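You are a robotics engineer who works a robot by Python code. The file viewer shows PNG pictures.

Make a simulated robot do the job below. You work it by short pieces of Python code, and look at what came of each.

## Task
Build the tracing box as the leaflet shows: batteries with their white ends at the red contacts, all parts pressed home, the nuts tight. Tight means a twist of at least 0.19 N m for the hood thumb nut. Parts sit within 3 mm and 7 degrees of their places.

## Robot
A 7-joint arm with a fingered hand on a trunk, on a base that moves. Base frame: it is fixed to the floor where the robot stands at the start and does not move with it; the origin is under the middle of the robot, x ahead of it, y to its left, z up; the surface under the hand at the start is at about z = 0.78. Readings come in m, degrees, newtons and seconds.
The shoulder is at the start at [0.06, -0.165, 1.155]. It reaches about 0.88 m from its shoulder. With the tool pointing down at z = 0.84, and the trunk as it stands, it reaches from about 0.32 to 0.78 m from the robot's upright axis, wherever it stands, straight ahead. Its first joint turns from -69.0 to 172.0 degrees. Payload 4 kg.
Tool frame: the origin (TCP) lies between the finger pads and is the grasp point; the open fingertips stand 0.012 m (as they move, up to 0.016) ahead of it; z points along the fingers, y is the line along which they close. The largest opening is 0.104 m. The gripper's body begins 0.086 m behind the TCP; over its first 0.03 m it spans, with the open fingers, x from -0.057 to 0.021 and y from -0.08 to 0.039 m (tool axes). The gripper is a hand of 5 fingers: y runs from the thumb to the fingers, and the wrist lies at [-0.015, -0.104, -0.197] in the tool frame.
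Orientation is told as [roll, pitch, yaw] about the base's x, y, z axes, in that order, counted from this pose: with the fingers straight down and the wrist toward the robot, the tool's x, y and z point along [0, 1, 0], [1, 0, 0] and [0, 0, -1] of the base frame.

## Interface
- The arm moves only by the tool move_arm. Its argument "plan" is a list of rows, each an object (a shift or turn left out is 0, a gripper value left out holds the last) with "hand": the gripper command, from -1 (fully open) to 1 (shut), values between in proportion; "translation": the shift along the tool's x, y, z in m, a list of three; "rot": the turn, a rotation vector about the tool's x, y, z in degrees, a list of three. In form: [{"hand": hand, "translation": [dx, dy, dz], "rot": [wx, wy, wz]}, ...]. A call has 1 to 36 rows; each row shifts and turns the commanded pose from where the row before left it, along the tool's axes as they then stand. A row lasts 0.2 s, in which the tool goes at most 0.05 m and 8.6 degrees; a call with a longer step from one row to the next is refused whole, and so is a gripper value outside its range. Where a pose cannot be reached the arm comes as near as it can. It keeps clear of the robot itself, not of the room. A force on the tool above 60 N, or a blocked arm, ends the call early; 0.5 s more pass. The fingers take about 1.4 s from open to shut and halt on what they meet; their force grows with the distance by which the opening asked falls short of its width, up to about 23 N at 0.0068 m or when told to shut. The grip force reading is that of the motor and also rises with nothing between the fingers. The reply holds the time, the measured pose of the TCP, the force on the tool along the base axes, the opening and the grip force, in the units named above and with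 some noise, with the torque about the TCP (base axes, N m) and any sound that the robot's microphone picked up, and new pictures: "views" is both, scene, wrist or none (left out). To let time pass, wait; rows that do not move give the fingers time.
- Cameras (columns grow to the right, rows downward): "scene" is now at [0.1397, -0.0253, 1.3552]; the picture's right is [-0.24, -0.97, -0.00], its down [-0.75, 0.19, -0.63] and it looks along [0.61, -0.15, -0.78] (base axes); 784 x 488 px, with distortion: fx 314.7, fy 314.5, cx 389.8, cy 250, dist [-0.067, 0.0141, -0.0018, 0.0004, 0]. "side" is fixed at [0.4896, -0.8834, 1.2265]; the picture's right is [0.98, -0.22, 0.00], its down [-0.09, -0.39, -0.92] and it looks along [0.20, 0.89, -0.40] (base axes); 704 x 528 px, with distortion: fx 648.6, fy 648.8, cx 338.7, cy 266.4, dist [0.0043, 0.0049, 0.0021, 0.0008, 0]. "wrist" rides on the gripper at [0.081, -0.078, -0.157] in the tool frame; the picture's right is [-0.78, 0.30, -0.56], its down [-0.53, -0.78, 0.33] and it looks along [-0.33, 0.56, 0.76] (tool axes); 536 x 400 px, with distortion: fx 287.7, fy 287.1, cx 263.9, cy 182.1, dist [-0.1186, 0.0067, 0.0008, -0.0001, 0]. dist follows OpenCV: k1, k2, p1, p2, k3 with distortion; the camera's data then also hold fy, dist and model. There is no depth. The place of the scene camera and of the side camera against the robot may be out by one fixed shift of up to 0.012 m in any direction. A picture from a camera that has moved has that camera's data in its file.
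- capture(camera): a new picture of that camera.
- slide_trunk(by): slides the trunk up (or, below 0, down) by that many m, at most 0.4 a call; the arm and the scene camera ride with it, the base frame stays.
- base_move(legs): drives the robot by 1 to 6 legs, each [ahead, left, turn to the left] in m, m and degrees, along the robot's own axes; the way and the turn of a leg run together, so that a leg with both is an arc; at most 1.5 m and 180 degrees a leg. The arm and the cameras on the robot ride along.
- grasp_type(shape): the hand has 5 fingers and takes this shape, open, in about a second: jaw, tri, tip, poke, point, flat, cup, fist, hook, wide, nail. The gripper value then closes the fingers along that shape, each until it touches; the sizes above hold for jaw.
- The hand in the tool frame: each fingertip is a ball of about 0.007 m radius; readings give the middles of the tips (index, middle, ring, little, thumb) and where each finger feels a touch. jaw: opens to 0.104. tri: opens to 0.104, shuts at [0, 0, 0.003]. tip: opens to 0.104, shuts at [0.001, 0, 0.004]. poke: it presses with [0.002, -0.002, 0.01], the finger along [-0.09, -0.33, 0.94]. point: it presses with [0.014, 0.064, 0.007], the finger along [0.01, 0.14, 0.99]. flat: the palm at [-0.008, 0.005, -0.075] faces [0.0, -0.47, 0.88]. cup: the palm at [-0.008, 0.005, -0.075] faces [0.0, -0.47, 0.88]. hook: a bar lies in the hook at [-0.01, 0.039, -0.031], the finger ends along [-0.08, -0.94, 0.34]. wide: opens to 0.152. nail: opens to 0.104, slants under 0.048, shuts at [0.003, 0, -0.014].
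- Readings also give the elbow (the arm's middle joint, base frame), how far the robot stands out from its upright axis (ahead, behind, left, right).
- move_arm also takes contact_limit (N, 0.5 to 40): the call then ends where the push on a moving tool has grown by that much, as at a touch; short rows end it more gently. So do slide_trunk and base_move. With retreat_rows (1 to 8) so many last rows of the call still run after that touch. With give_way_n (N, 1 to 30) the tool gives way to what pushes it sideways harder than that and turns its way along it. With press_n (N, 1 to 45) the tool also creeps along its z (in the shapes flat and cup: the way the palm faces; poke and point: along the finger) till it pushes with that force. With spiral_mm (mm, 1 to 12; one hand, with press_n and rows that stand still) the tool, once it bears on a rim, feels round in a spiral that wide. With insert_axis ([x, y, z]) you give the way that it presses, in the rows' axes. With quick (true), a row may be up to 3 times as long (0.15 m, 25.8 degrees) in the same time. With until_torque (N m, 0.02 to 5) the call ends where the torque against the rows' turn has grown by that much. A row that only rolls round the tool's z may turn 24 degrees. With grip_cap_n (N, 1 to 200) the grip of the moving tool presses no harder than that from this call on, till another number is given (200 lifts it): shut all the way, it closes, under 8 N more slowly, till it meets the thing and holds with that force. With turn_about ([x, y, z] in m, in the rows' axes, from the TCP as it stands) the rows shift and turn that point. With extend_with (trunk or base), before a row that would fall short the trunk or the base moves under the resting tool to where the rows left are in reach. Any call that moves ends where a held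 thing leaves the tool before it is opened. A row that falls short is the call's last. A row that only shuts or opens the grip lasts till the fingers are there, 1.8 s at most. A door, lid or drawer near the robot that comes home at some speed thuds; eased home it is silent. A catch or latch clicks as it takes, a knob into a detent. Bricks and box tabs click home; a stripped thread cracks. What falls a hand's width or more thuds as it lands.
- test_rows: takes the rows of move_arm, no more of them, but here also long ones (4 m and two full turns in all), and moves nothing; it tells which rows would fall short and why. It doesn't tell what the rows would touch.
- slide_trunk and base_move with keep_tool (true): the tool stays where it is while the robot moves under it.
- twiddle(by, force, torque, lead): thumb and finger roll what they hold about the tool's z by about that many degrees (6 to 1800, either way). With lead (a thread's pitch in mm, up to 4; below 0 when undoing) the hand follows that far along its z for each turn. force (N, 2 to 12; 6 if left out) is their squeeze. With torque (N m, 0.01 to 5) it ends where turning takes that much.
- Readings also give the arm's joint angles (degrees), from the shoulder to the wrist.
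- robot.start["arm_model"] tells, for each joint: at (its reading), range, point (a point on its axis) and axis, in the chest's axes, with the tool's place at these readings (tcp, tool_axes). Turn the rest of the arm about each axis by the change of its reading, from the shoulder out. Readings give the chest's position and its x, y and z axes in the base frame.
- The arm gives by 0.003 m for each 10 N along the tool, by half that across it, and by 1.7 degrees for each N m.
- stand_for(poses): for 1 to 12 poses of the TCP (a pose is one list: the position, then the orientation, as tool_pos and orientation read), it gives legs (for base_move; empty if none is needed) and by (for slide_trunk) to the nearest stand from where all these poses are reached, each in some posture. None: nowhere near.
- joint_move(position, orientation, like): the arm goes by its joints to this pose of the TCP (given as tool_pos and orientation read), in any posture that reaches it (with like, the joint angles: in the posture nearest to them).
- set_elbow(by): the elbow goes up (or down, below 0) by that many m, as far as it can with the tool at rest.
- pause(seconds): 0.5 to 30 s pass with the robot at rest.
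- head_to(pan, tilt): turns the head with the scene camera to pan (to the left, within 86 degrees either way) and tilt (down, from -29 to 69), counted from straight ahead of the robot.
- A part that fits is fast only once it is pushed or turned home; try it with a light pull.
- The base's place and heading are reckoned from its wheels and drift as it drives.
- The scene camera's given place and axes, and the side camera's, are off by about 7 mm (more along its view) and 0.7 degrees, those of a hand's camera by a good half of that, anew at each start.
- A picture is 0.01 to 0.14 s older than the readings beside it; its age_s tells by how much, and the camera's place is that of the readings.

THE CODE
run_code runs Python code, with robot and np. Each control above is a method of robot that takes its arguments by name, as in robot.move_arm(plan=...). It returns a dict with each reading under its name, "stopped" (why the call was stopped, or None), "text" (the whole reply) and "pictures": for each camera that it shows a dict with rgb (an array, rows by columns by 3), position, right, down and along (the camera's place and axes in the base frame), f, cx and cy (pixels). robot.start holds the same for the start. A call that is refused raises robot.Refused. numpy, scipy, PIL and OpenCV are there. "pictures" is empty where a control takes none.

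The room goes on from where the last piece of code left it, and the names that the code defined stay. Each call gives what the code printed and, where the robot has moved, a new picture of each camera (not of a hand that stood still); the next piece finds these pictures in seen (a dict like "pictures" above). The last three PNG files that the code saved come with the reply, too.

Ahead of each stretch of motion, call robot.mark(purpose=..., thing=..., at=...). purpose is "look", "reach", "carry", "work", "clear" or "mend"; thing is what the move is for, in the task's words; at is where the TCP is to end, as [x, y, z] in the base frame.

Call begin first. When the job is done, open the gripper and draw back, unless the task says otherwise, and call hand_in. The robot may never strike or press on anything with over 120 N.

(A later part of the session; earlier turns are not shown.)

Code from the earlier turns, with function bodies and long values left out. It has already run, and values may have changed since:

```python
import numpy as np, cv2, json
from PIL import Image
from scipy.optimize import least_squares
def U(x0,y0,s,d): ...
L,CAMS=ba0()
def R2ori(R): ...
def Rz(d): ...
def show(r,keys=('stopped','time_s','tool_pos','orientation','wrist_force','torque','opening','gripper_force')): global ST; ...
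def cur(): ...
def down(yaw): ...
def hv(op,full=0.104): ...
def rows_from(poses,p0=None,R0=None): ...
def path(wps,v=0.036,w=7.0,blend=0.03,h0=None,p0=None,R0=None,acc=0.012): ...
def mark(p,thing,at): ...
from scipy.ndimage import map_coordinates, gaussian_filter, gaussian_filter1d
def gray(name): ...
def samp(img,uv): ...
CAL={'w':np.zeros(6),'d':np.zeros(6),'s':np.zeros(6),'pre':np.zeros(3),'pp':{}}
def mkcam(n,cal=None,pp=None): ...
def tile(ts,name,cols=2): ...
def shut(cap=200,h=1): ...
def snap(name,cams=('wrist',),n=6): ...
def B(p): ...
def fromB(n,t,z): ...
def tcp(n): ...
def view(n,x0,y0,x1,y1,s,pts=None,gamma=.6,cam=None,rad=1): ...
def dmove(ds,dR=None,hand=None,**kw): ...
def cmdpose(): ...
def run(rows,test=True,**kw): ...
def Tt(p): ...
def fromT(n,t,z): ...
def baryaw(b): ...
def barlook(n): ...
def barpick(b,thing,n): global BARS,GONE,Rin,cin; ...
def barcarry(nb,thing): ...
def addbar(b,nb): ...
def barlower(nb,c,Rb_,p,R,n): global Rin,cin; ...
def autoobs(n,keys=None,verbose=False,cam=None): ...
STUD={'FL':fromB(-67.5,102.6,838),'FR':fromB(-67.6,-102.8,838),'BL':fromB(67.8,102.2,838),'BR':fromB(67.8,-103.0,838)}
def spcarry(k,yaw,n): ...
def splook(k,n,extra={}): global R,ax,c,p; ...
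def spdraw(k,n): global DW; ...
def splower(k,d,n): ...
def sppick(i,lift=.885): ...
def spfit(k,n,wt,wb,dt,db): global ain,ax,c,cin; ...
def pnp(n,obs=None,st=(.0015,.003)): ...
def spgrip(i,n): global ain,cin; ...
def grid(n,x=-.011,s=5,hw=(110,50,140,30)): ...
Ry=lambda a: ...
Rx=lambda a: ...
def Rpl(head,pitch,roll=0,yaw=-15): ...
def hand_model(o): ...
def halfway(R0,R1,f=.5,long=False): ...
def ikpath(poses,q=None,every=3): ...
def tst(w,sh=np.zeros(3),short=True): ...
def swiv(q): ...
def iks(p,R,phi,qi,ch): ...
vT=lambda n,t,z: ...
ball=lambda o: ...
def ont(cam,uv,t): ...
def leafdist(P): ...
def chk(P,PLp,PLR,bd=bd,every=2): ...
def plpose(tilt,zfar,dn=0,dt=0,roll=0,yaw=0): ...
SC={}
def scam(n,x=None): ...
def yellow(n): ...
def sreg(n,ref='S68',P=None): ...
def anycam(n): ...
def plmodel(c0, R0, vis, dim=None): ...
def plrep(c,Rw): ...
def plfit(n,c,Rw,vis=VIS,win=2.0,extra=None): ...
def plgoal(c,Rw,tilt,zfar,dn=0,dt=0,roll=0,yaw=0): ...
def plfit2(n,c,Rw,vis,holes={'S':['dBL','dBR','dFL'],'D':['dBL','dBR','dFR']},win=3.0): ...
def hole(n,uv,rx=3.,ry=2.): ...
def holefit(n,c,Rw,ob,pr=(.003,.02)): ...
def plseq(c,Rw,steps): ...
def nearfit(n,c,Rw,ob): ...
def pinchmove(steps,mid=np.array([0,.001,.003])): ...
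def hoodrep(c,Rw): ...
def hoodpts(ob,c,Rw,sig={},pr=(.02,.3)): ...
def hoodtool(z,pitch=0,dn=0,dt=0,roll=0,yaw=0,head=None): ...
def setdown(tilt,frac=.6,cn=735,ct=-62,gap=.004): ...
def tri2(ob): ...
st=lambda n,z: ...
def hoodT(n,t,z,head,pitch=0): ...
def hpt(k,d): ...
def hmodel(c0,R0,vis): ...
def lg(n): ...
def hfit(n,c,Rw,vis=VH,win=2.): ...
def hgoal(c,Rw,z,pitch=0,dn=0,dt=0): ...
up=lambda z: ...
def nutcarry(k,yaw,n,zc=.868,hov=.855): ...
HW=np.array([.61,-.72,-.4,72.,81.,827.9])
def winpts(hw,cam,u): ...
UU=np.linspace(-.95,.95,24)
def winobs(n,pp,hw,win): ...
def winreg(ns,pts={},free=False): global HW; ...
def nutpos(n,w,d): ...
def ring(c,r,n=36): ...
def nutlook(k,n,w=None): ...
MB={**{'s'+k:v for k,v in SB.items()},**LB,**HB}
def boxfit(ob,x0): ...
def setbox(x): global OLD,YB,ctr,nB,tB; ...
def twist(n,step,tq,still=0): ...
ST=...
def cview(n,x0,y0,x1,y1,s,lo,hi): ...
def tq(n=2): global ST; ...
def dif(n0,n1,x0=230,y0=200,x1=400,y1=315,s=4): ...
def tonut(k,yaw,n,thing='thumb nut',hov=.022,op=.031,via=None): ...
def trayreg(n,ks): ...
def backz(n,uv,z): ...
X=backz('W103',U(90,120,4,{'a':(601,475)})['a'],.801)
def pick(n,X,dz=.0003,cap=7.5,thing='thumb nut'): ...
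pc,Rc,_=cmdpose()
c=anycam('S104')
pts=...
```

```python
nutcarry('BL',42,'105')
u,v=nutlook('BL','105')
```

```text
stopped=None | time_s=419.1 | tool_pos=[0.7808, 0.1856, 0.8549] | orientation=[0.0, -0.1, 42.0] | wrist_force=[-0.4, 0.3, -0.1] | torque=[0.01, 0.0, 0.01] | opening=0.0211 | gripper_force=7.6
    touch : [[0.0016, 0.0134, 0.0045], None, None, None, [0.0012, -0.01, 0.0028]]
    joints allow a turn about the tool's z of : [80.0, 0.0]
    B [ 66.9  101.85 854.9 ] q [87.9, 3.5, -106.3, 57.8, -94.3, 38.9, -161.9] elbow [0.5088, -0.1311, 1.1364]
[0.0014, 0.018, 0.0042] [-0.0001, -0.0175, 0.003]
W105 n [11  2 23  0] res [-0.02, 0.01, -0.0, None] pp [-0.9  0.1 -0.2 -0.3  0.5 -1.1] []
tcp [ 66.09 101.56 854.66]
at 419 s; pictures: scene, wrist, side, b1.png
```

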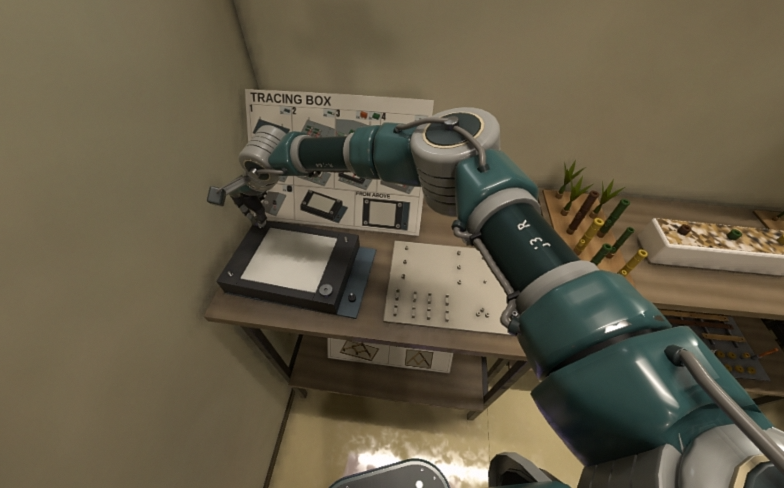

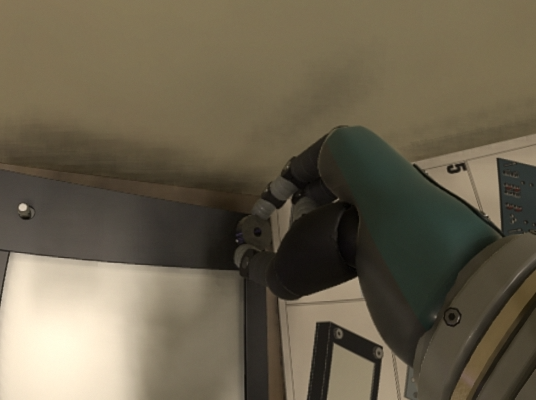

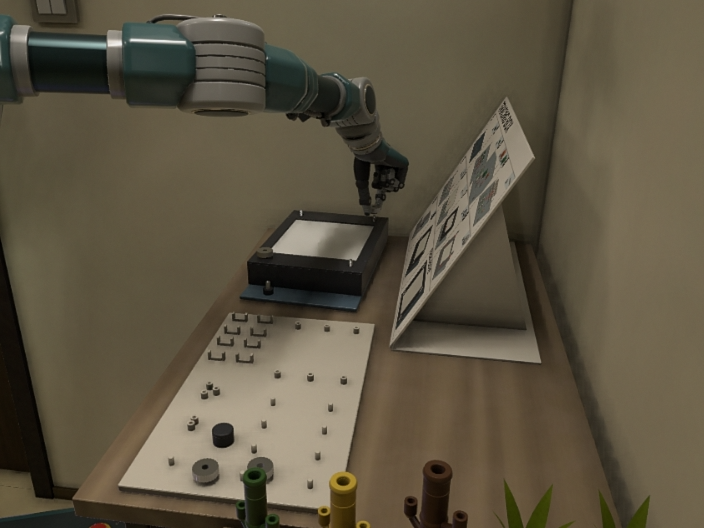

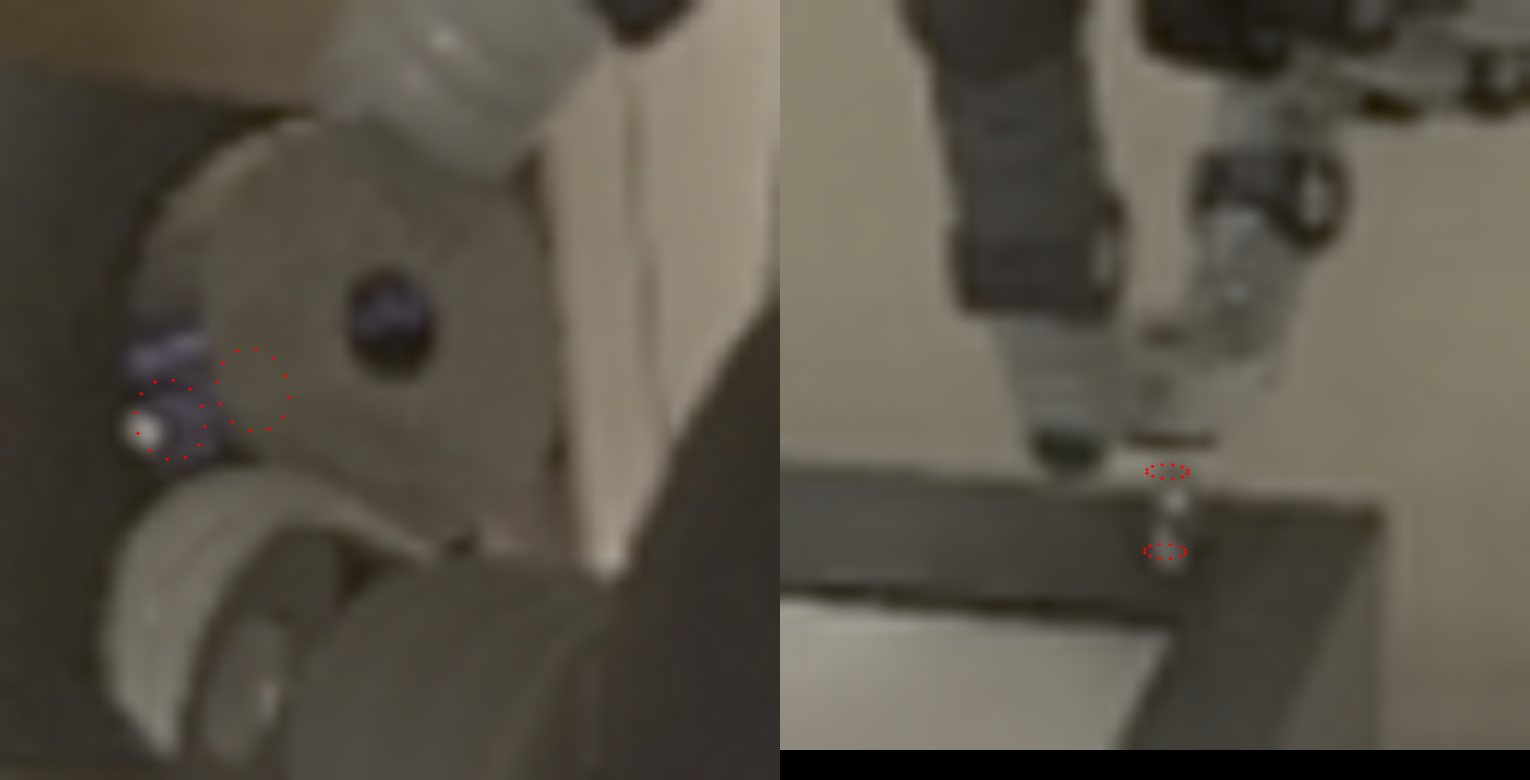

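```python
w=U(225,205,12,{'a':(392,324)})['a']; d=U(u-25,v-30,15,{'a':(1165-780,333)})['a']
X=nutpos('105',w,d)
PW=np.vstack([ring(STUD['FL'],.0025,12),ring(STUD['FL']-[0,0,.0101],.0035,12)])
cam=mkcam('W105'); P,T,N=winpts(HW,cam,UU)
tile([view('W105',5,190,50,235,14,pts=PW),view('W105',0,230,280,400,4,pts=P)],'b1.png',1)
```

```text
nut top [ 66.96 102.71 854.77] in tool [-0.36  1.4  -0.1 ] res [ 0.1 -0.  -0.1  0.4 -0.1] tcp [ 66.09 101.56 854.66] [ 0.  -0.1 41.9]
at 419 s; pictures: b1.png
```

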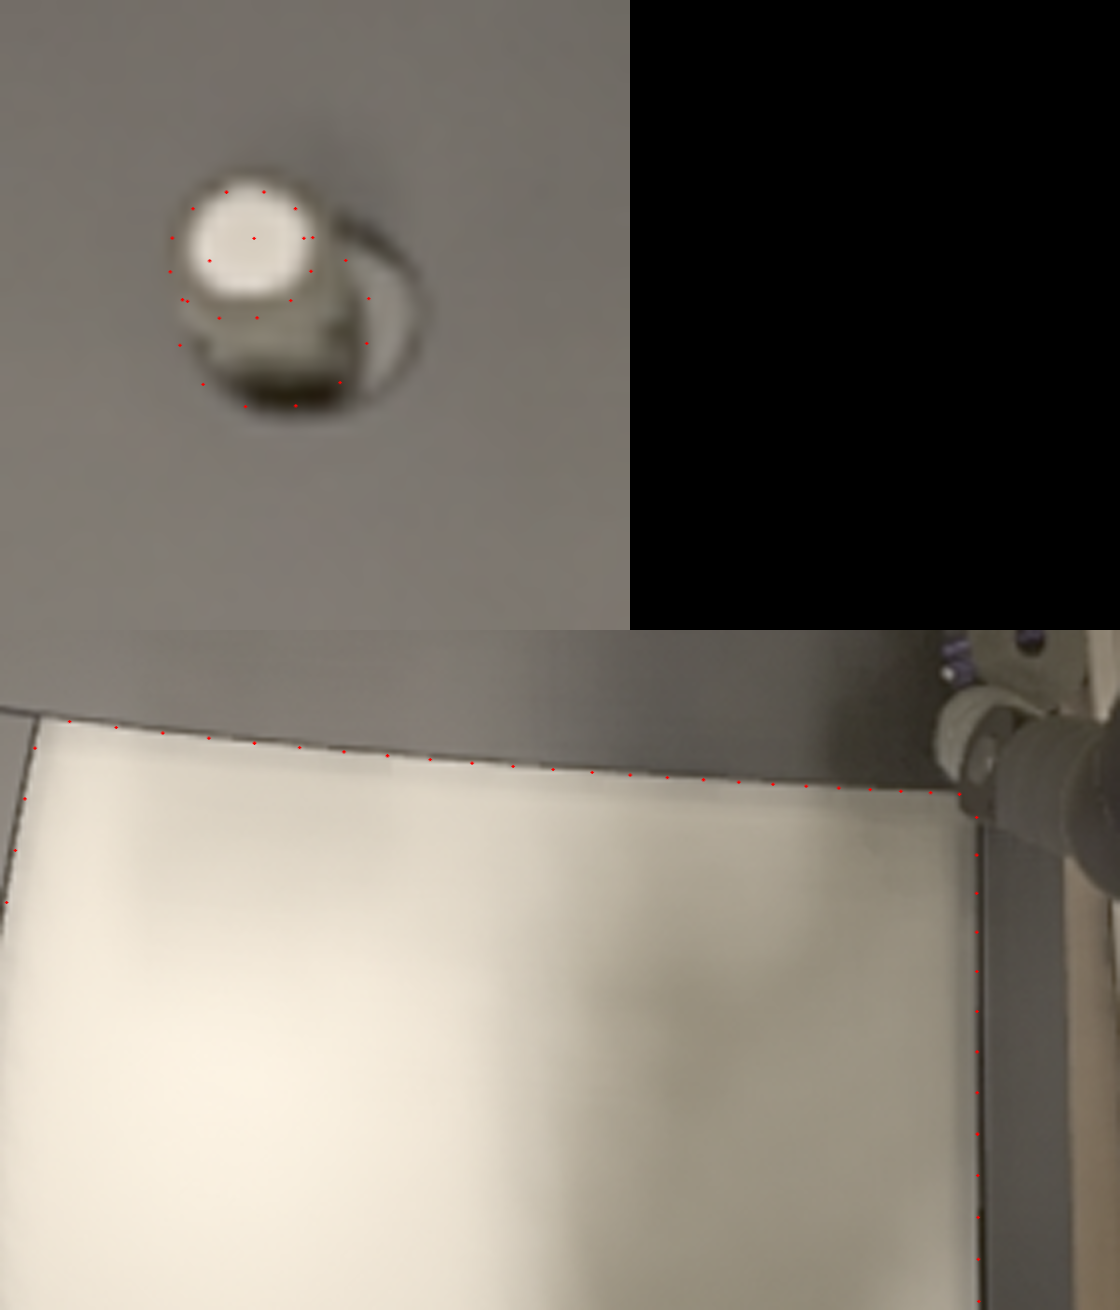

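```python
def lower(k,dn,dt,depth=.0115):
    mark('carry','thumb nut',np.r_[STUD[k][:2],.8443])
    d=Rz(YB)@np.array([dn,dt,0])*1e-3
    n=int(np.ceil((depth-.003)/.002))
    return dmove([d+[0,0,-.003]]+[[0,0,-(depth-.003)/n]]*n,contact_limit=2.5)
lower('BL',.55,.1)
u,v=nutlook('BL','106')
```

```text
stopped=None | time_s=420.7 | tool_pos=[0.7818, 0.1858, 0.8441] | orientation=[-0.1, -0.3, 42.1] | wrist_force=[1.2, -0.6, 0.5] | torque=[0.03, 0.03, 0.04] | opening=0.0207 | gripper_force=7.6
    touch : [[0.001, 0.0135, 0.0038], None, None, None, [0.0006, -0.0111, 0.0034]]
    joints allow a turn about the tool's z of : [80.0, 0.0]
    B [ 67.73 102.45 844.1 ] tips [0.0014, 0.018, 0.0042] [-0.0001, -0.0175, 0.003]
W106 n [11  0 23  0] res [0.06, None, 0.05, None] pp [-0.9 -0.6 -0.4 -0.3  0.5 -1.6] []
tcp [ 67.11 101.54 843.71]
at 421 s; pictures: scene, wrist, side, b1.png
```

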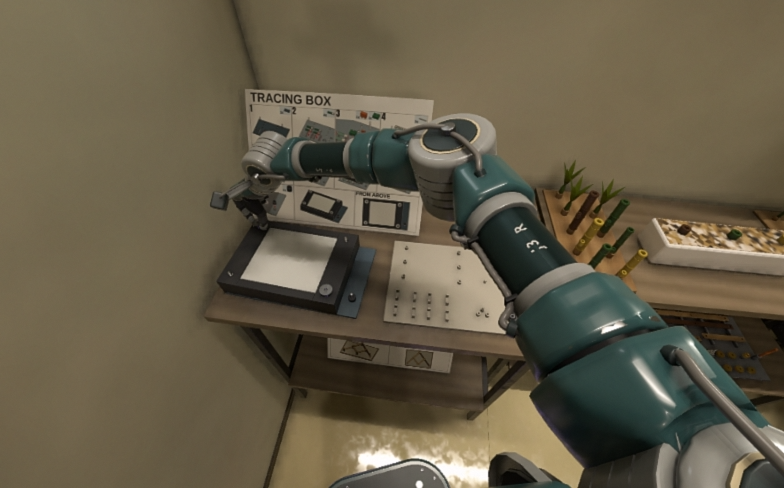

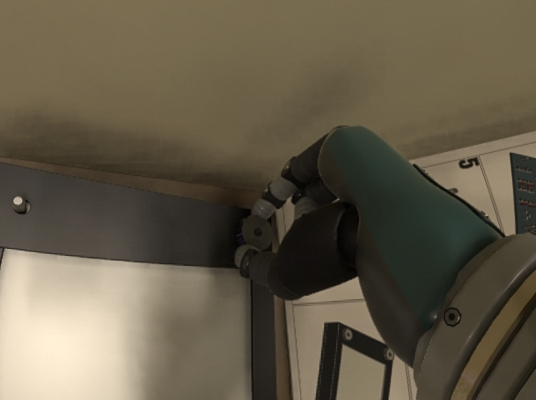

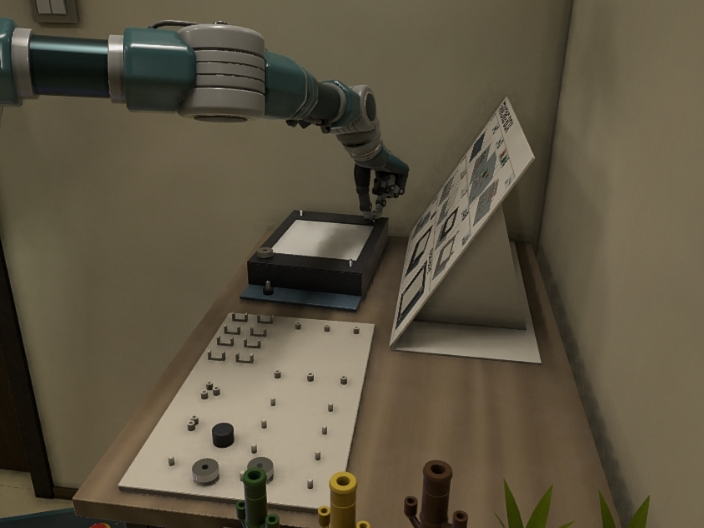

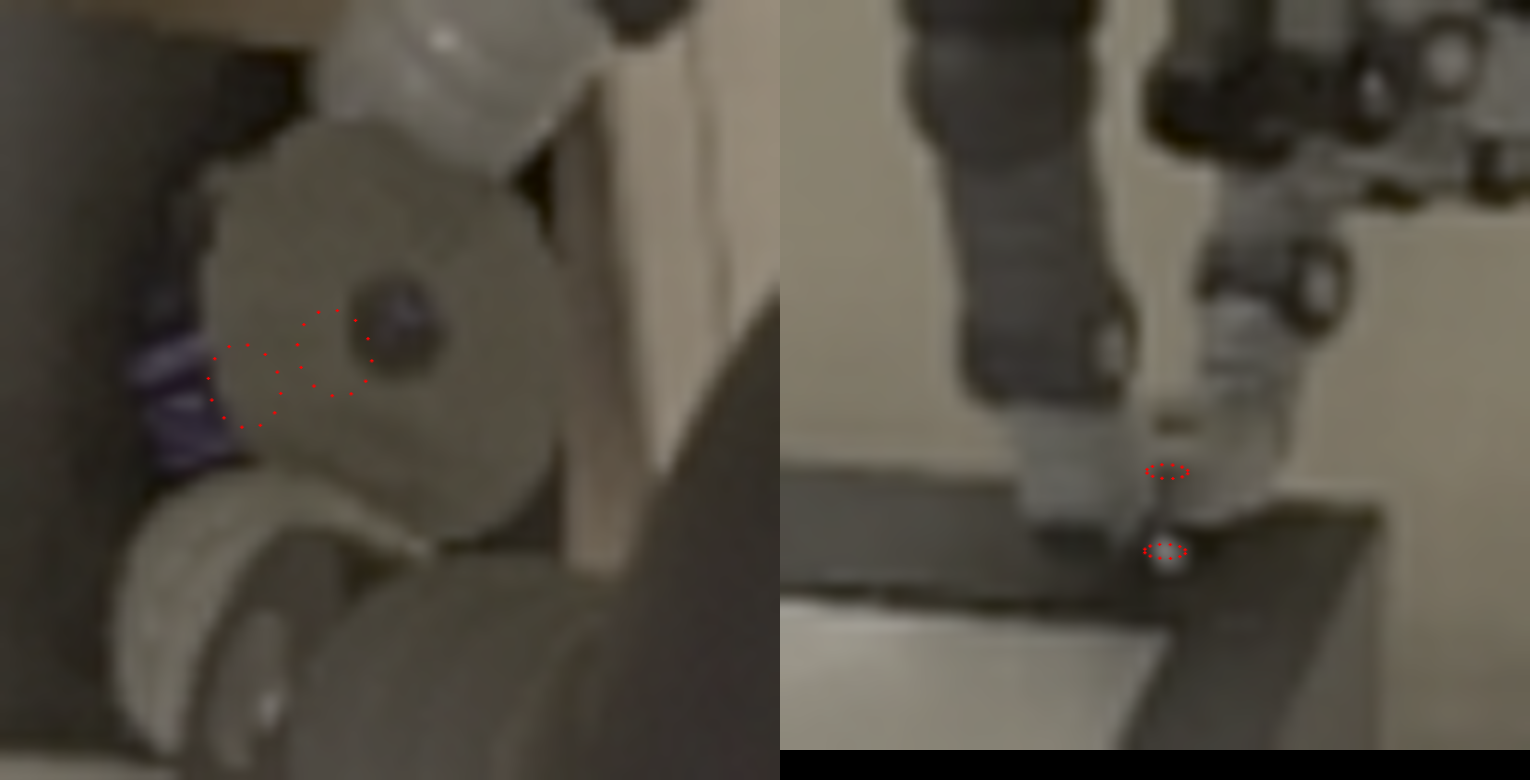

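```python
mark('work','thumb nut',np.r_[STUD['BL'][:2],.841])
r=show(robot.twiddle(by=1080,force=7,lead=.9)); print(r['fingertips'][0],r['fingertips'][4])
u,v=nutlook('BL','107')
```

```text
stopped=it turns too hard, or the strokes slip, at about 0.13 N m | time_s=468.3 | tool_pos=[0.7815, 0.186, 0.8425] | orientation=[-0.2, -0.2, 42.1] | wrist_force=[0.1, 0.2, 0.2] | torque=[0.02, -0.02, 0.04] | opening=0.0322 | gripper_force=0.0
    fingers rolled : 1062.0
    strokes : 24
[0.0041, 0.0211, 0.0038] [-0.0041, -0.0204, 0.0013]
W107 n [10  0 22  0] res [-0.02, None, 0.01, None] pp [-0.8 -1.  -0.3  0.1  0.2 -1.7] []
tcp [ 67.07 101.23 842.2 ]
at 468 s; pictures: scene, wrist, side, b1.png
```

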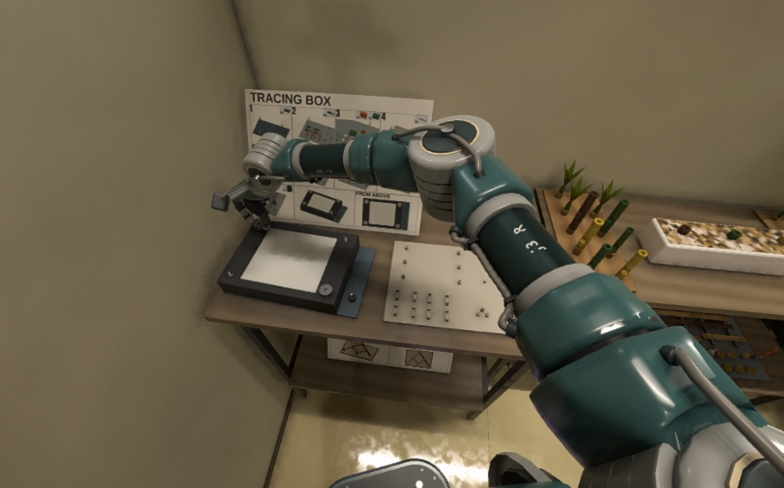

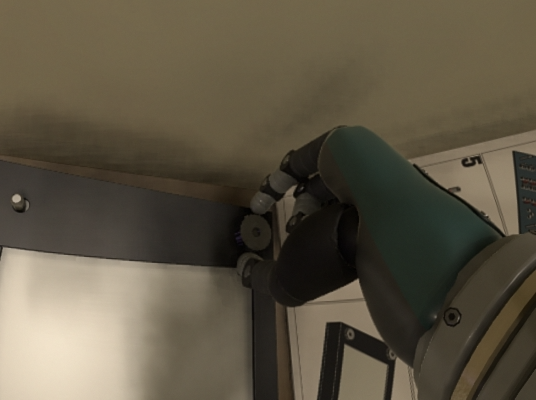

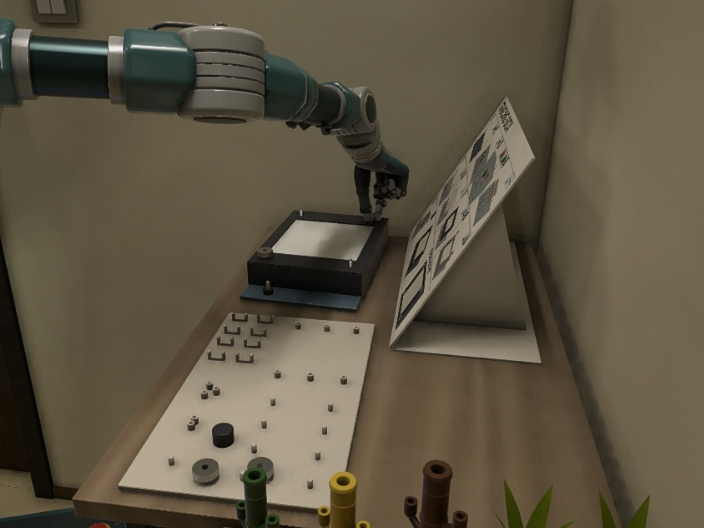

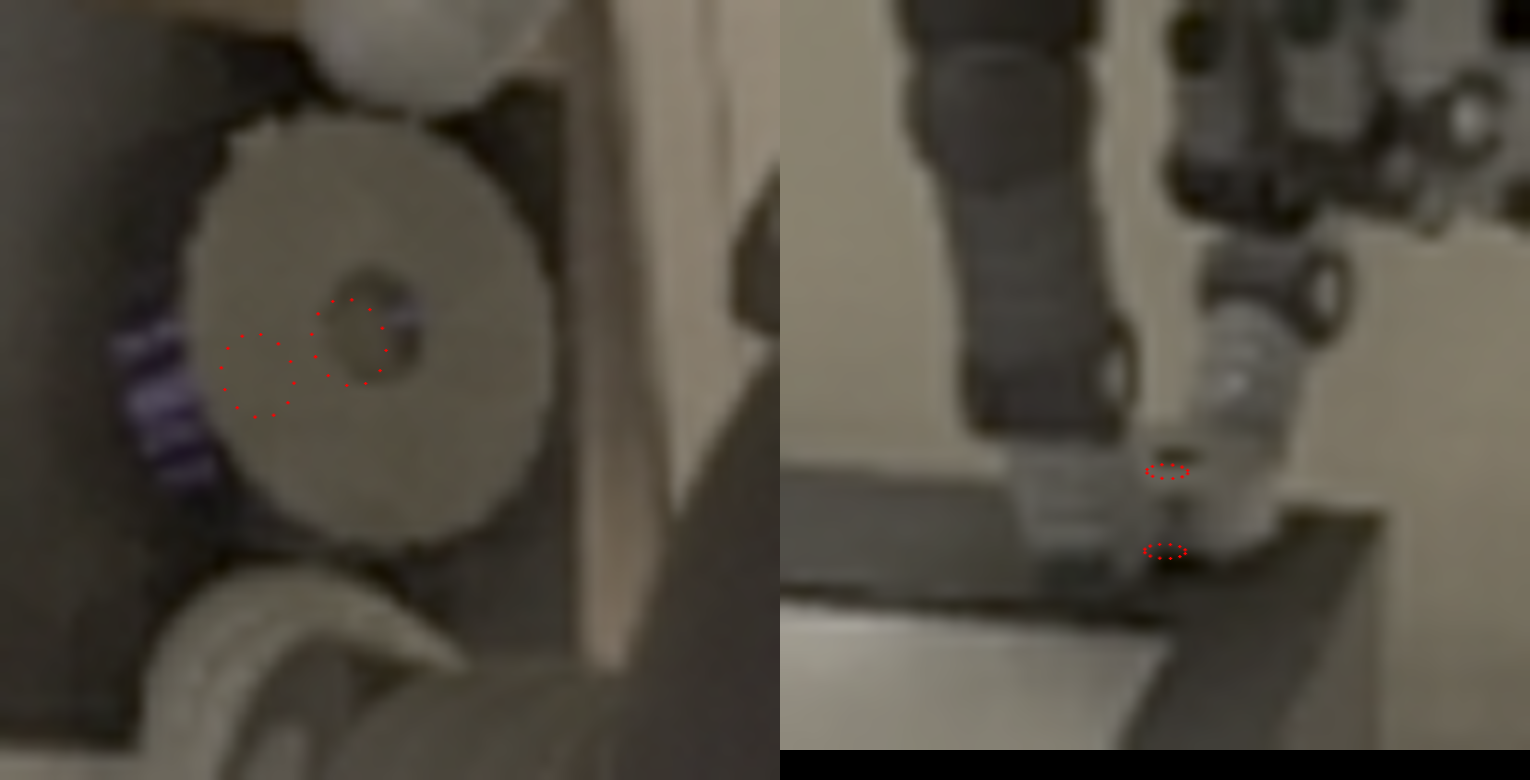

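```python
w=U(225,205,12,{'a':(375,326)})['a']
X=backz('W107',w,.840); p,R=tcp('W107'); print('nut',B(X),'tcp',B(p),(R.T@(X-p)*1e3).round(2))
def finalgrip(n,X,z=.8408):
    p,R=tcp(n); d=np.r_[(X-p)[:2],z-p[2]]; mark('work','thumb nut',np.r_[X[:2],z])
    Rc=cur()[1]
    rows=[{'translation':[float(v) for v in Rc.T@d]},{'hand':1}]
    r=show(robot.move_arm(plan=rows,grip_cap_n=200)); print('   tips',r['fingertips'][0],r['fingertips'][4]); return r
finalgrip('W107',X)
if not ST['stopped'] and abs(ST['touch'][0][0])<.004 and abs(ST['touch'][4][0])<.004:
    r=twist(12,2.5,.24); tq(2)
snap('108',('wrist','side'))
tile([view('W108',225,205,290,270,10),dif('D107','D108')],'b1.png')
```

```text
nut [ 68.3  102.77 840.  ] tcp [ 67.07 101.23 842.2 ] [-0.52  1.89  2.21]
stopped=None | time_s=469.6 | tool_pos=[0.7825, 0.1855, 0.8395] | orientation=[-0.1, -0.2, 42.1] | wrist_force=[-0.7, -1.6, 0.6] | torque=[-0.01, -0.01, -0.02] | opening=0.0191 | gripper_force=22.9
    touch : [[-0.0002, 0.0109, 0.0028], None, None, None, [-0.0002, -0.0135, 0.0022]]
    joints allow a turn about the tool's z of : [80.0, 0.0]
   tips [-0.0002, 0.013, 0.003] [0.0001, -0.0148, 0.0023]
stopped=stopped in row 11: the held thing left the tool; the commanded pose is now the measured one | time_s=473.1 | tool_pos=[0.7871, 0.1932, 0.8405] | orientation=[0.5, -0.4, 16.1] | wrist_force=[5.8, 6.0, -1.0] | torque=[-0.02, -0.06, -0.01] | opening=0.006 | gripper_force=23.1
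    joints allow a turn about the tool's z of : [50.0, -20.0]
    stopped in row 11 : the held thing left the tool; the commanded pose is now the measured one
   tips [0.0018, 0.004, 0.0026] [0.0121, 0.0066, -0.004]
    [0.04, 0.0, -0.04] [4.19, 5.55, 0.23] 8.7
    [0.01, -0.01, 0.01] [2.62, 5.47, 0.99] 4.6
at 474 s; pictures: scene, wrist, side, b1.png
```

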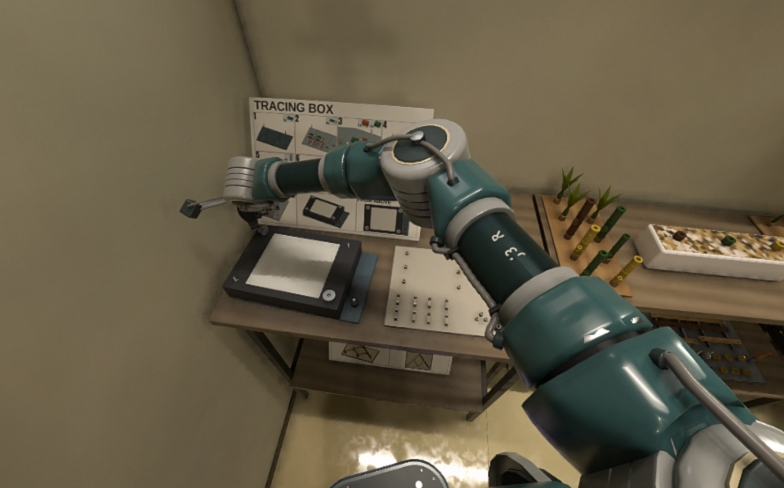

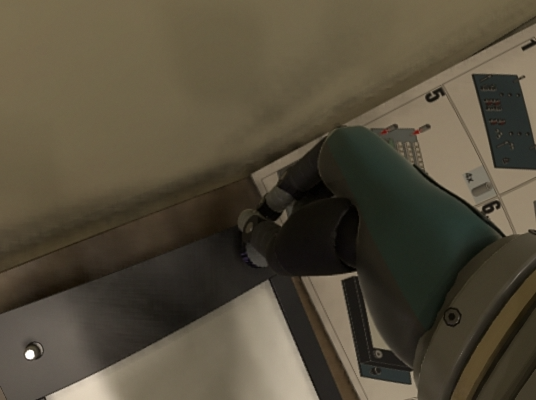

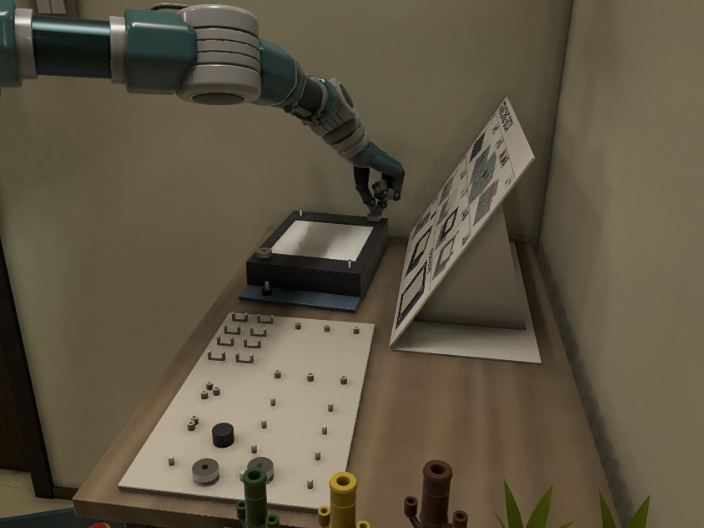

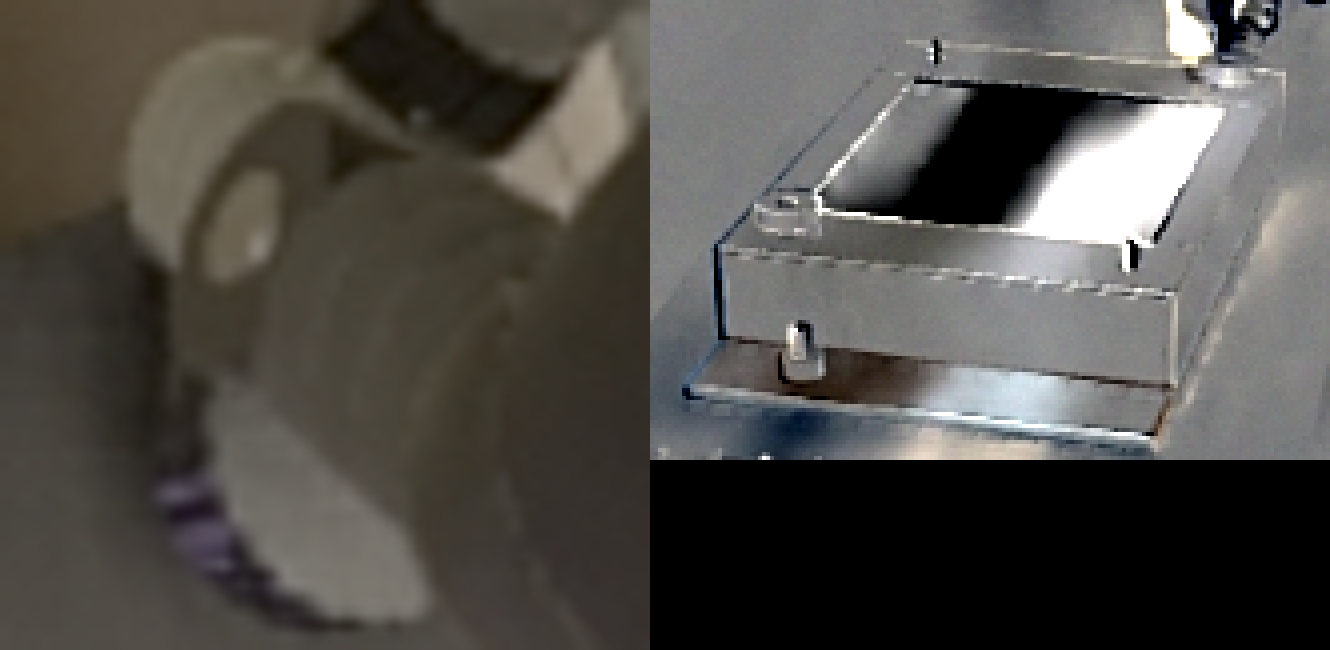

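```python
pc,Rc,_=cmdpose(); print(pc,R2ori(Rc))
tg=np.r_[STUD['BL'][:2],.8545]; mark('mend','thumb nut',tg)
rows=[{'translation':[float(v) for v in Rc.T@[0,0,.003]],'hand':hv(.031)},{'translation':[float(v) for v in Rc.T@[0,0,.005]]},{'translation':[float(v) for v in Rc.T@[0,0,.004]]}]
p1=pc+[0,0,.012]
rows+=rows_from(path([(tg,down(43))],p0=p1,R0=Rc,acc=.02),p1,Rc)+[{'translation':[0,0,0]}]
r=run(rows); print(r['fingertips'][0],r['fingertips'][4])
snap('109',('wrist','side','scene')); SC['S109']=SC['S88'].copy()
print(MB.keys())
```

```text
[0.785  0.191  0.8408] [ 0.4064 -0.2577 16.2458]
stopped=None | time_s=476.3 | tool_pos=[0.7813, 0.1845, 0.8557] | orientation=[0.2, 0.0, 43.1] | wrist_force=[-0.2, -1.0, -0.3] | torque=[0.0, -0.01, 0.01] | opening=0.0318 | gripper_force=0.1
    joints allow a turn about the tool's z of : [80.0, 0.0]
    B [ 67.82 101.06 855.7 ] q [84.0, 3.9, -101.6, 56.2, -97.2, 40.3, -165.4] elbow [0.5071, -0.1322, 1.126]
[0.0001, 0.0223, 0.0039] [0.0001, -0.0245, 0.003]
dict_keys(['sFL', 'sFR', 'sBL', 'sBR', 'shaft', 'cFL', 'cFR', 'cBL', 'cBR', 'oFL', 'bFL', 'hFL', 'wFL', 'oFR', 'bFR', 'hFR', 'wFR', 'oBL', 'bBL', 'hBL', 'wBL', 'oBR', 'bBR', 'hBR', 'wBR'])
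at 476 s; pictures: scene, wrist, side
```

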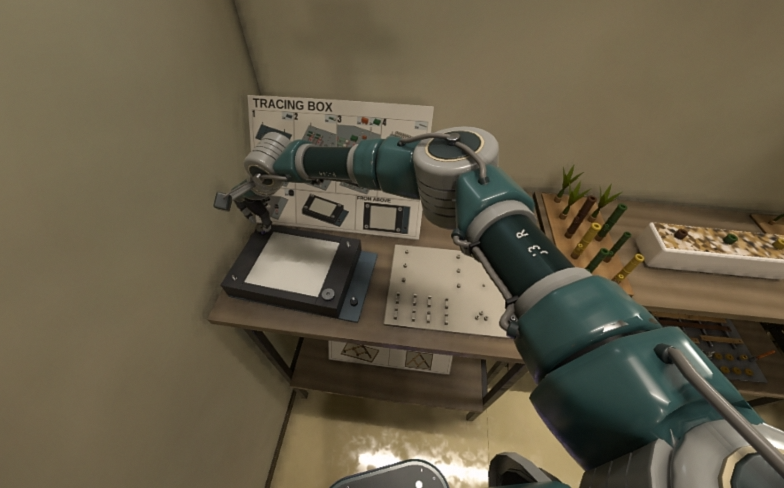

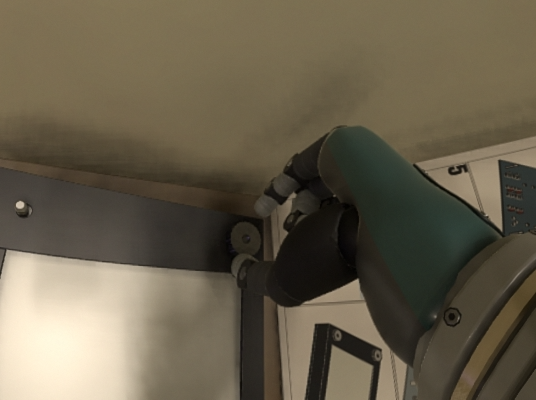

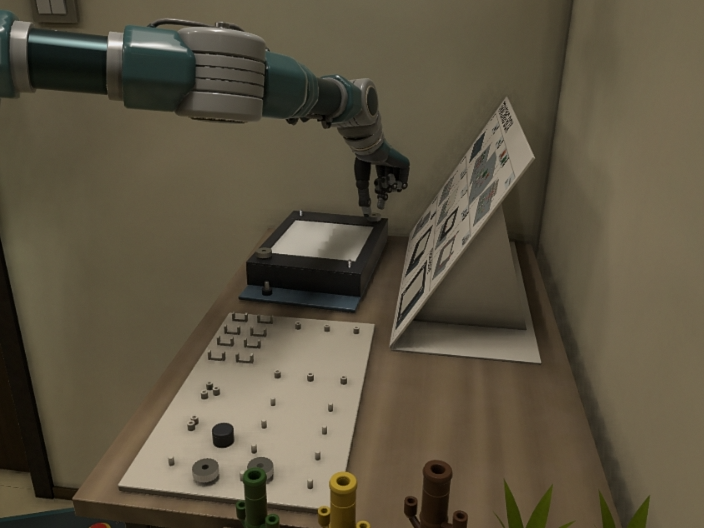

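```python
def boxpt(k): return fromB(*MB[k])
def track(n0,n1,uv,r=5):
    A=gray(n0); Bm=gray(n1); g=np.mgrid[-r:r+.1:.5,-r:r+.1:.5].reshape(2,-1).T; wgt=np.exp(-(g**2).sum(1)/(2*(r*.7)**2))
    a=samp(gaussian_filter(A,.6),uv+g); Bs=gaussian_filter(Bm,.6)
    o=least_squares(lambda x:(samp(Bs,uv+g+x[:2])*x[2]+x[3]-a)*wgt,[0,0,1,0],diff_step=None,x_scale=[1,1,.1,10],jac='3-point')
    return o.x[:2],np.sqrt(np.mean(o.fun**2))
from scipy.ndimage import gaussian_filter
def boxtrack(n0,n1,ks):
    c0=anycam(n0); ob={}
    for k in ks:
        uv=c0.proj(boxpt(k))[0]; d,e=track(n0,n1,uv); ob[k]=uv+d; print(k,uv.round(1),d.round(2),round(e,1))
    return {n1:ob}
ob=boxtrack('D105','D109',['sFL','sFR','sBR','shaft','cFR','cBR','oFL','oFR','oBR','oBL','wFR','wBR','wFL'])
x=boxfit(ob,[0,0,0])
```

```text
sFL [300.5 209.1] [-0.31  0.36] 1.9
sFR [264.6 251. ] [-1.05  0.41] 1.3
sBR [350.1 259.1] [-1.01  0.57] 2.2
shaft [267.7 281.5] [-1.08  0.75] 2.3
cFR [239.9 296.5] [-1.15  0.35] 1.0
cBR [356.  308.7] [-1.1   0.62] 1.9
oFL [293.1 209.6] [-0.39  0.45] 0.4
oFR [246.3 260.8] [-1.01  0.42] 1.2
oBR [361.4 272.4] [-1.14  0.84] 0.7
oBL [388.1 217.4] [-0.58  0.75] 0.8
wFR [266.6 251.4] [-0.91  0.4 ] 1.3
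wBR [355.4 260. ] [-0.92  0.68] 1.4
wFL [295.8 217.9] [-0.43  0.43] 2.0
[-0.57 -2.4  -0.2 ] [-0.1  0.   0.   0.1  0.   0.  -0.1 -0.2 -0.1  0.2 -0.   0.2  0.  -0.1 -0.1  0.   0.1 -0.2  0.3 -0.3 -0.   0.1  0.  -0.1 -0.1 -0.1]
at 476 s; pictures: none, as the robot has not moved
```

```python
setbox(x); print(YB,{k:Tt(v).round(1) for k,v in STUD.items()})
winreg(['W109']); p,R=tcp('W109'); print(B(p))
PW=np.vstack([ring(STUD['BL']+[0,0,.002],.012,24),STUD['BL']+[0,0,.002]])
u,v=mkcam('D109').proj(STUD['BL'])[0].astype(int)
tile([view('W109',215,195,285,275,10,pts=PW),view('D109',u-25,v-30,u+25,v+20,15,pts=PW)],'b1.png')
```

```text
-25.26060463959215 {'FL': array([528.1, 461.2, 838. ]), 'FR': array([512.7, 256.4, 838. ]), 'BL': array([663. , 450.8, 838. ]), 'BR': array([647.7, 246.1, 838. ])}
W109 n [11  0 23  0] res [-0.04, None, -0.06, None] pp [-0.7  0.1 -0.4  0.8 -0.3 -1.6] []
[ 67.32 103.53 855.32]
at 476 s; pictures: b1.png
```

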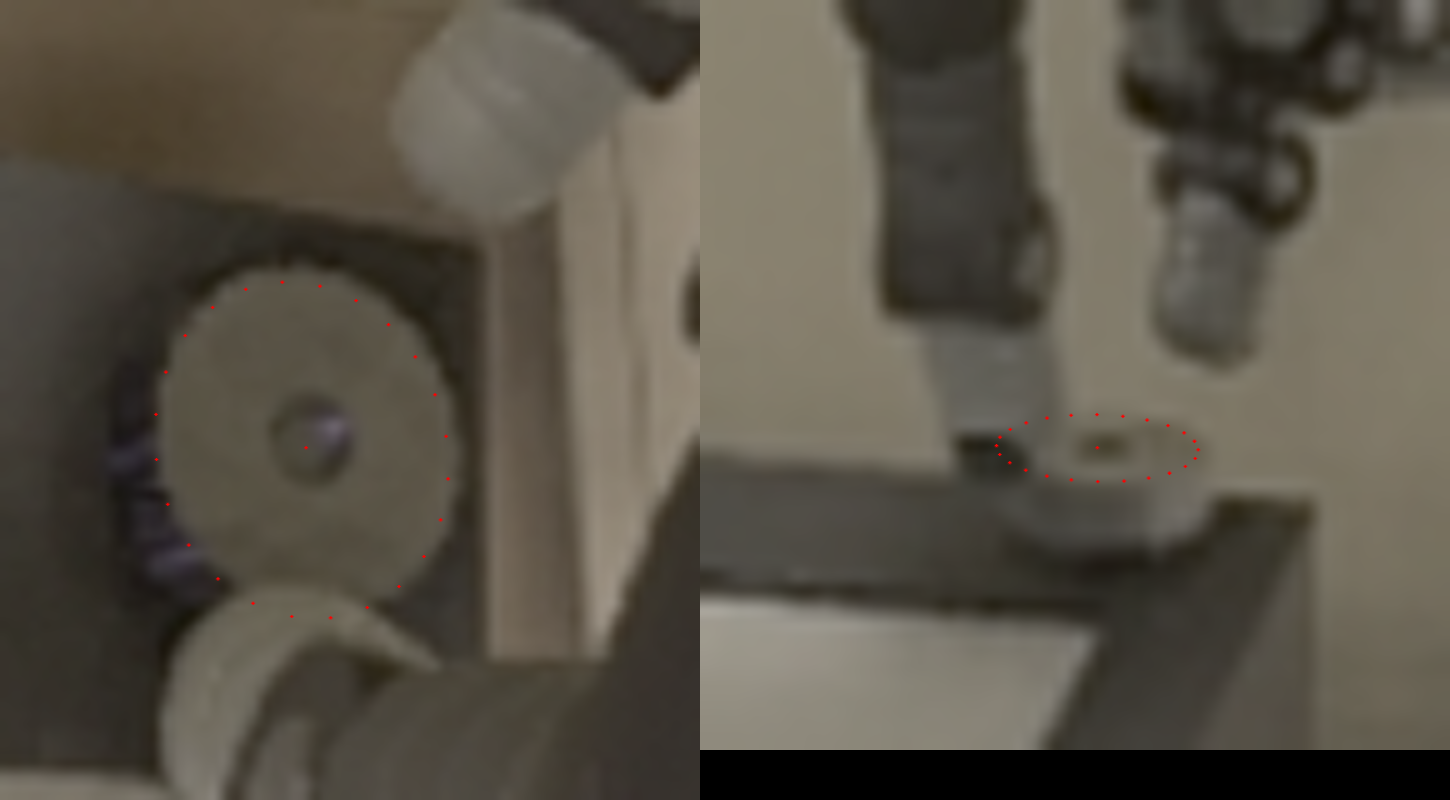

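```python
X=backz('W109',U(215,195,10,{'a':(311,438)})['a'],.840); print(B(X))
p,R=tcp('W109'); d=np.r_[(X-p)[:2],.8405-p[2]]; print(d*1e3)
mark('mend','thumb nut',np.r_[X[:2],.8405])
dmove([d*[1,1,.35],d*[0,0,.35],d*[0,0,.2],d*[0,0,.1]],contact_limit=3)
def nutw(n,guess=None):
    """nut top centre in the wrist picture, by its outline"""
    snap(n,('wrist','side')); winreg(['W'+n]); p,R=tcp('W'+n); print('tcp',B(p))
nutw('110')
PW=np.vstack([ring(X,.012,24),X]); PT=np.vstack([ring(np.r_[tcp('W110')[0][:2],.84],.012,24)])
tile([view('W110',225,200,290,270,11,pts=PW),view('W96',225,200,290,270,11,pts=ring(np.r_[tcp('W96')[0][:2],.84],.012,24))],'b1.png')
```

```text
[ 68.23 102.91 840.  ]
[  0.5643  -0.9474 -14.8237]
stopped=None | time_s=477.6 | tool_pos=[0.7829, 0.1835, 0.84] | orientation=[0.2, -0.1, 43.1] | wrist_force=[0.3, 0.4, 0.3] | torque=[0.03, 0.03, 0.04] | opening=0.0319 | gripper_force=0.2
    joints allow a turn about the tool's z of : [80.0, 0.0]
    B [ 69.89 103.48 840.  ] tips [0.0001, 0.0223, 0.0039] [0.0001, -0.0245, 0.003]
W110 n [ 9  0 22  0] res [-0.06, None, 0.01, None] pp [-1.1 -0.6 -0.4  0.2  0.2 -1.9] []
tcp [ 69.14 102.42 839.56]
at 478 s; pictures: scene, wrist, side, b1.png
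```

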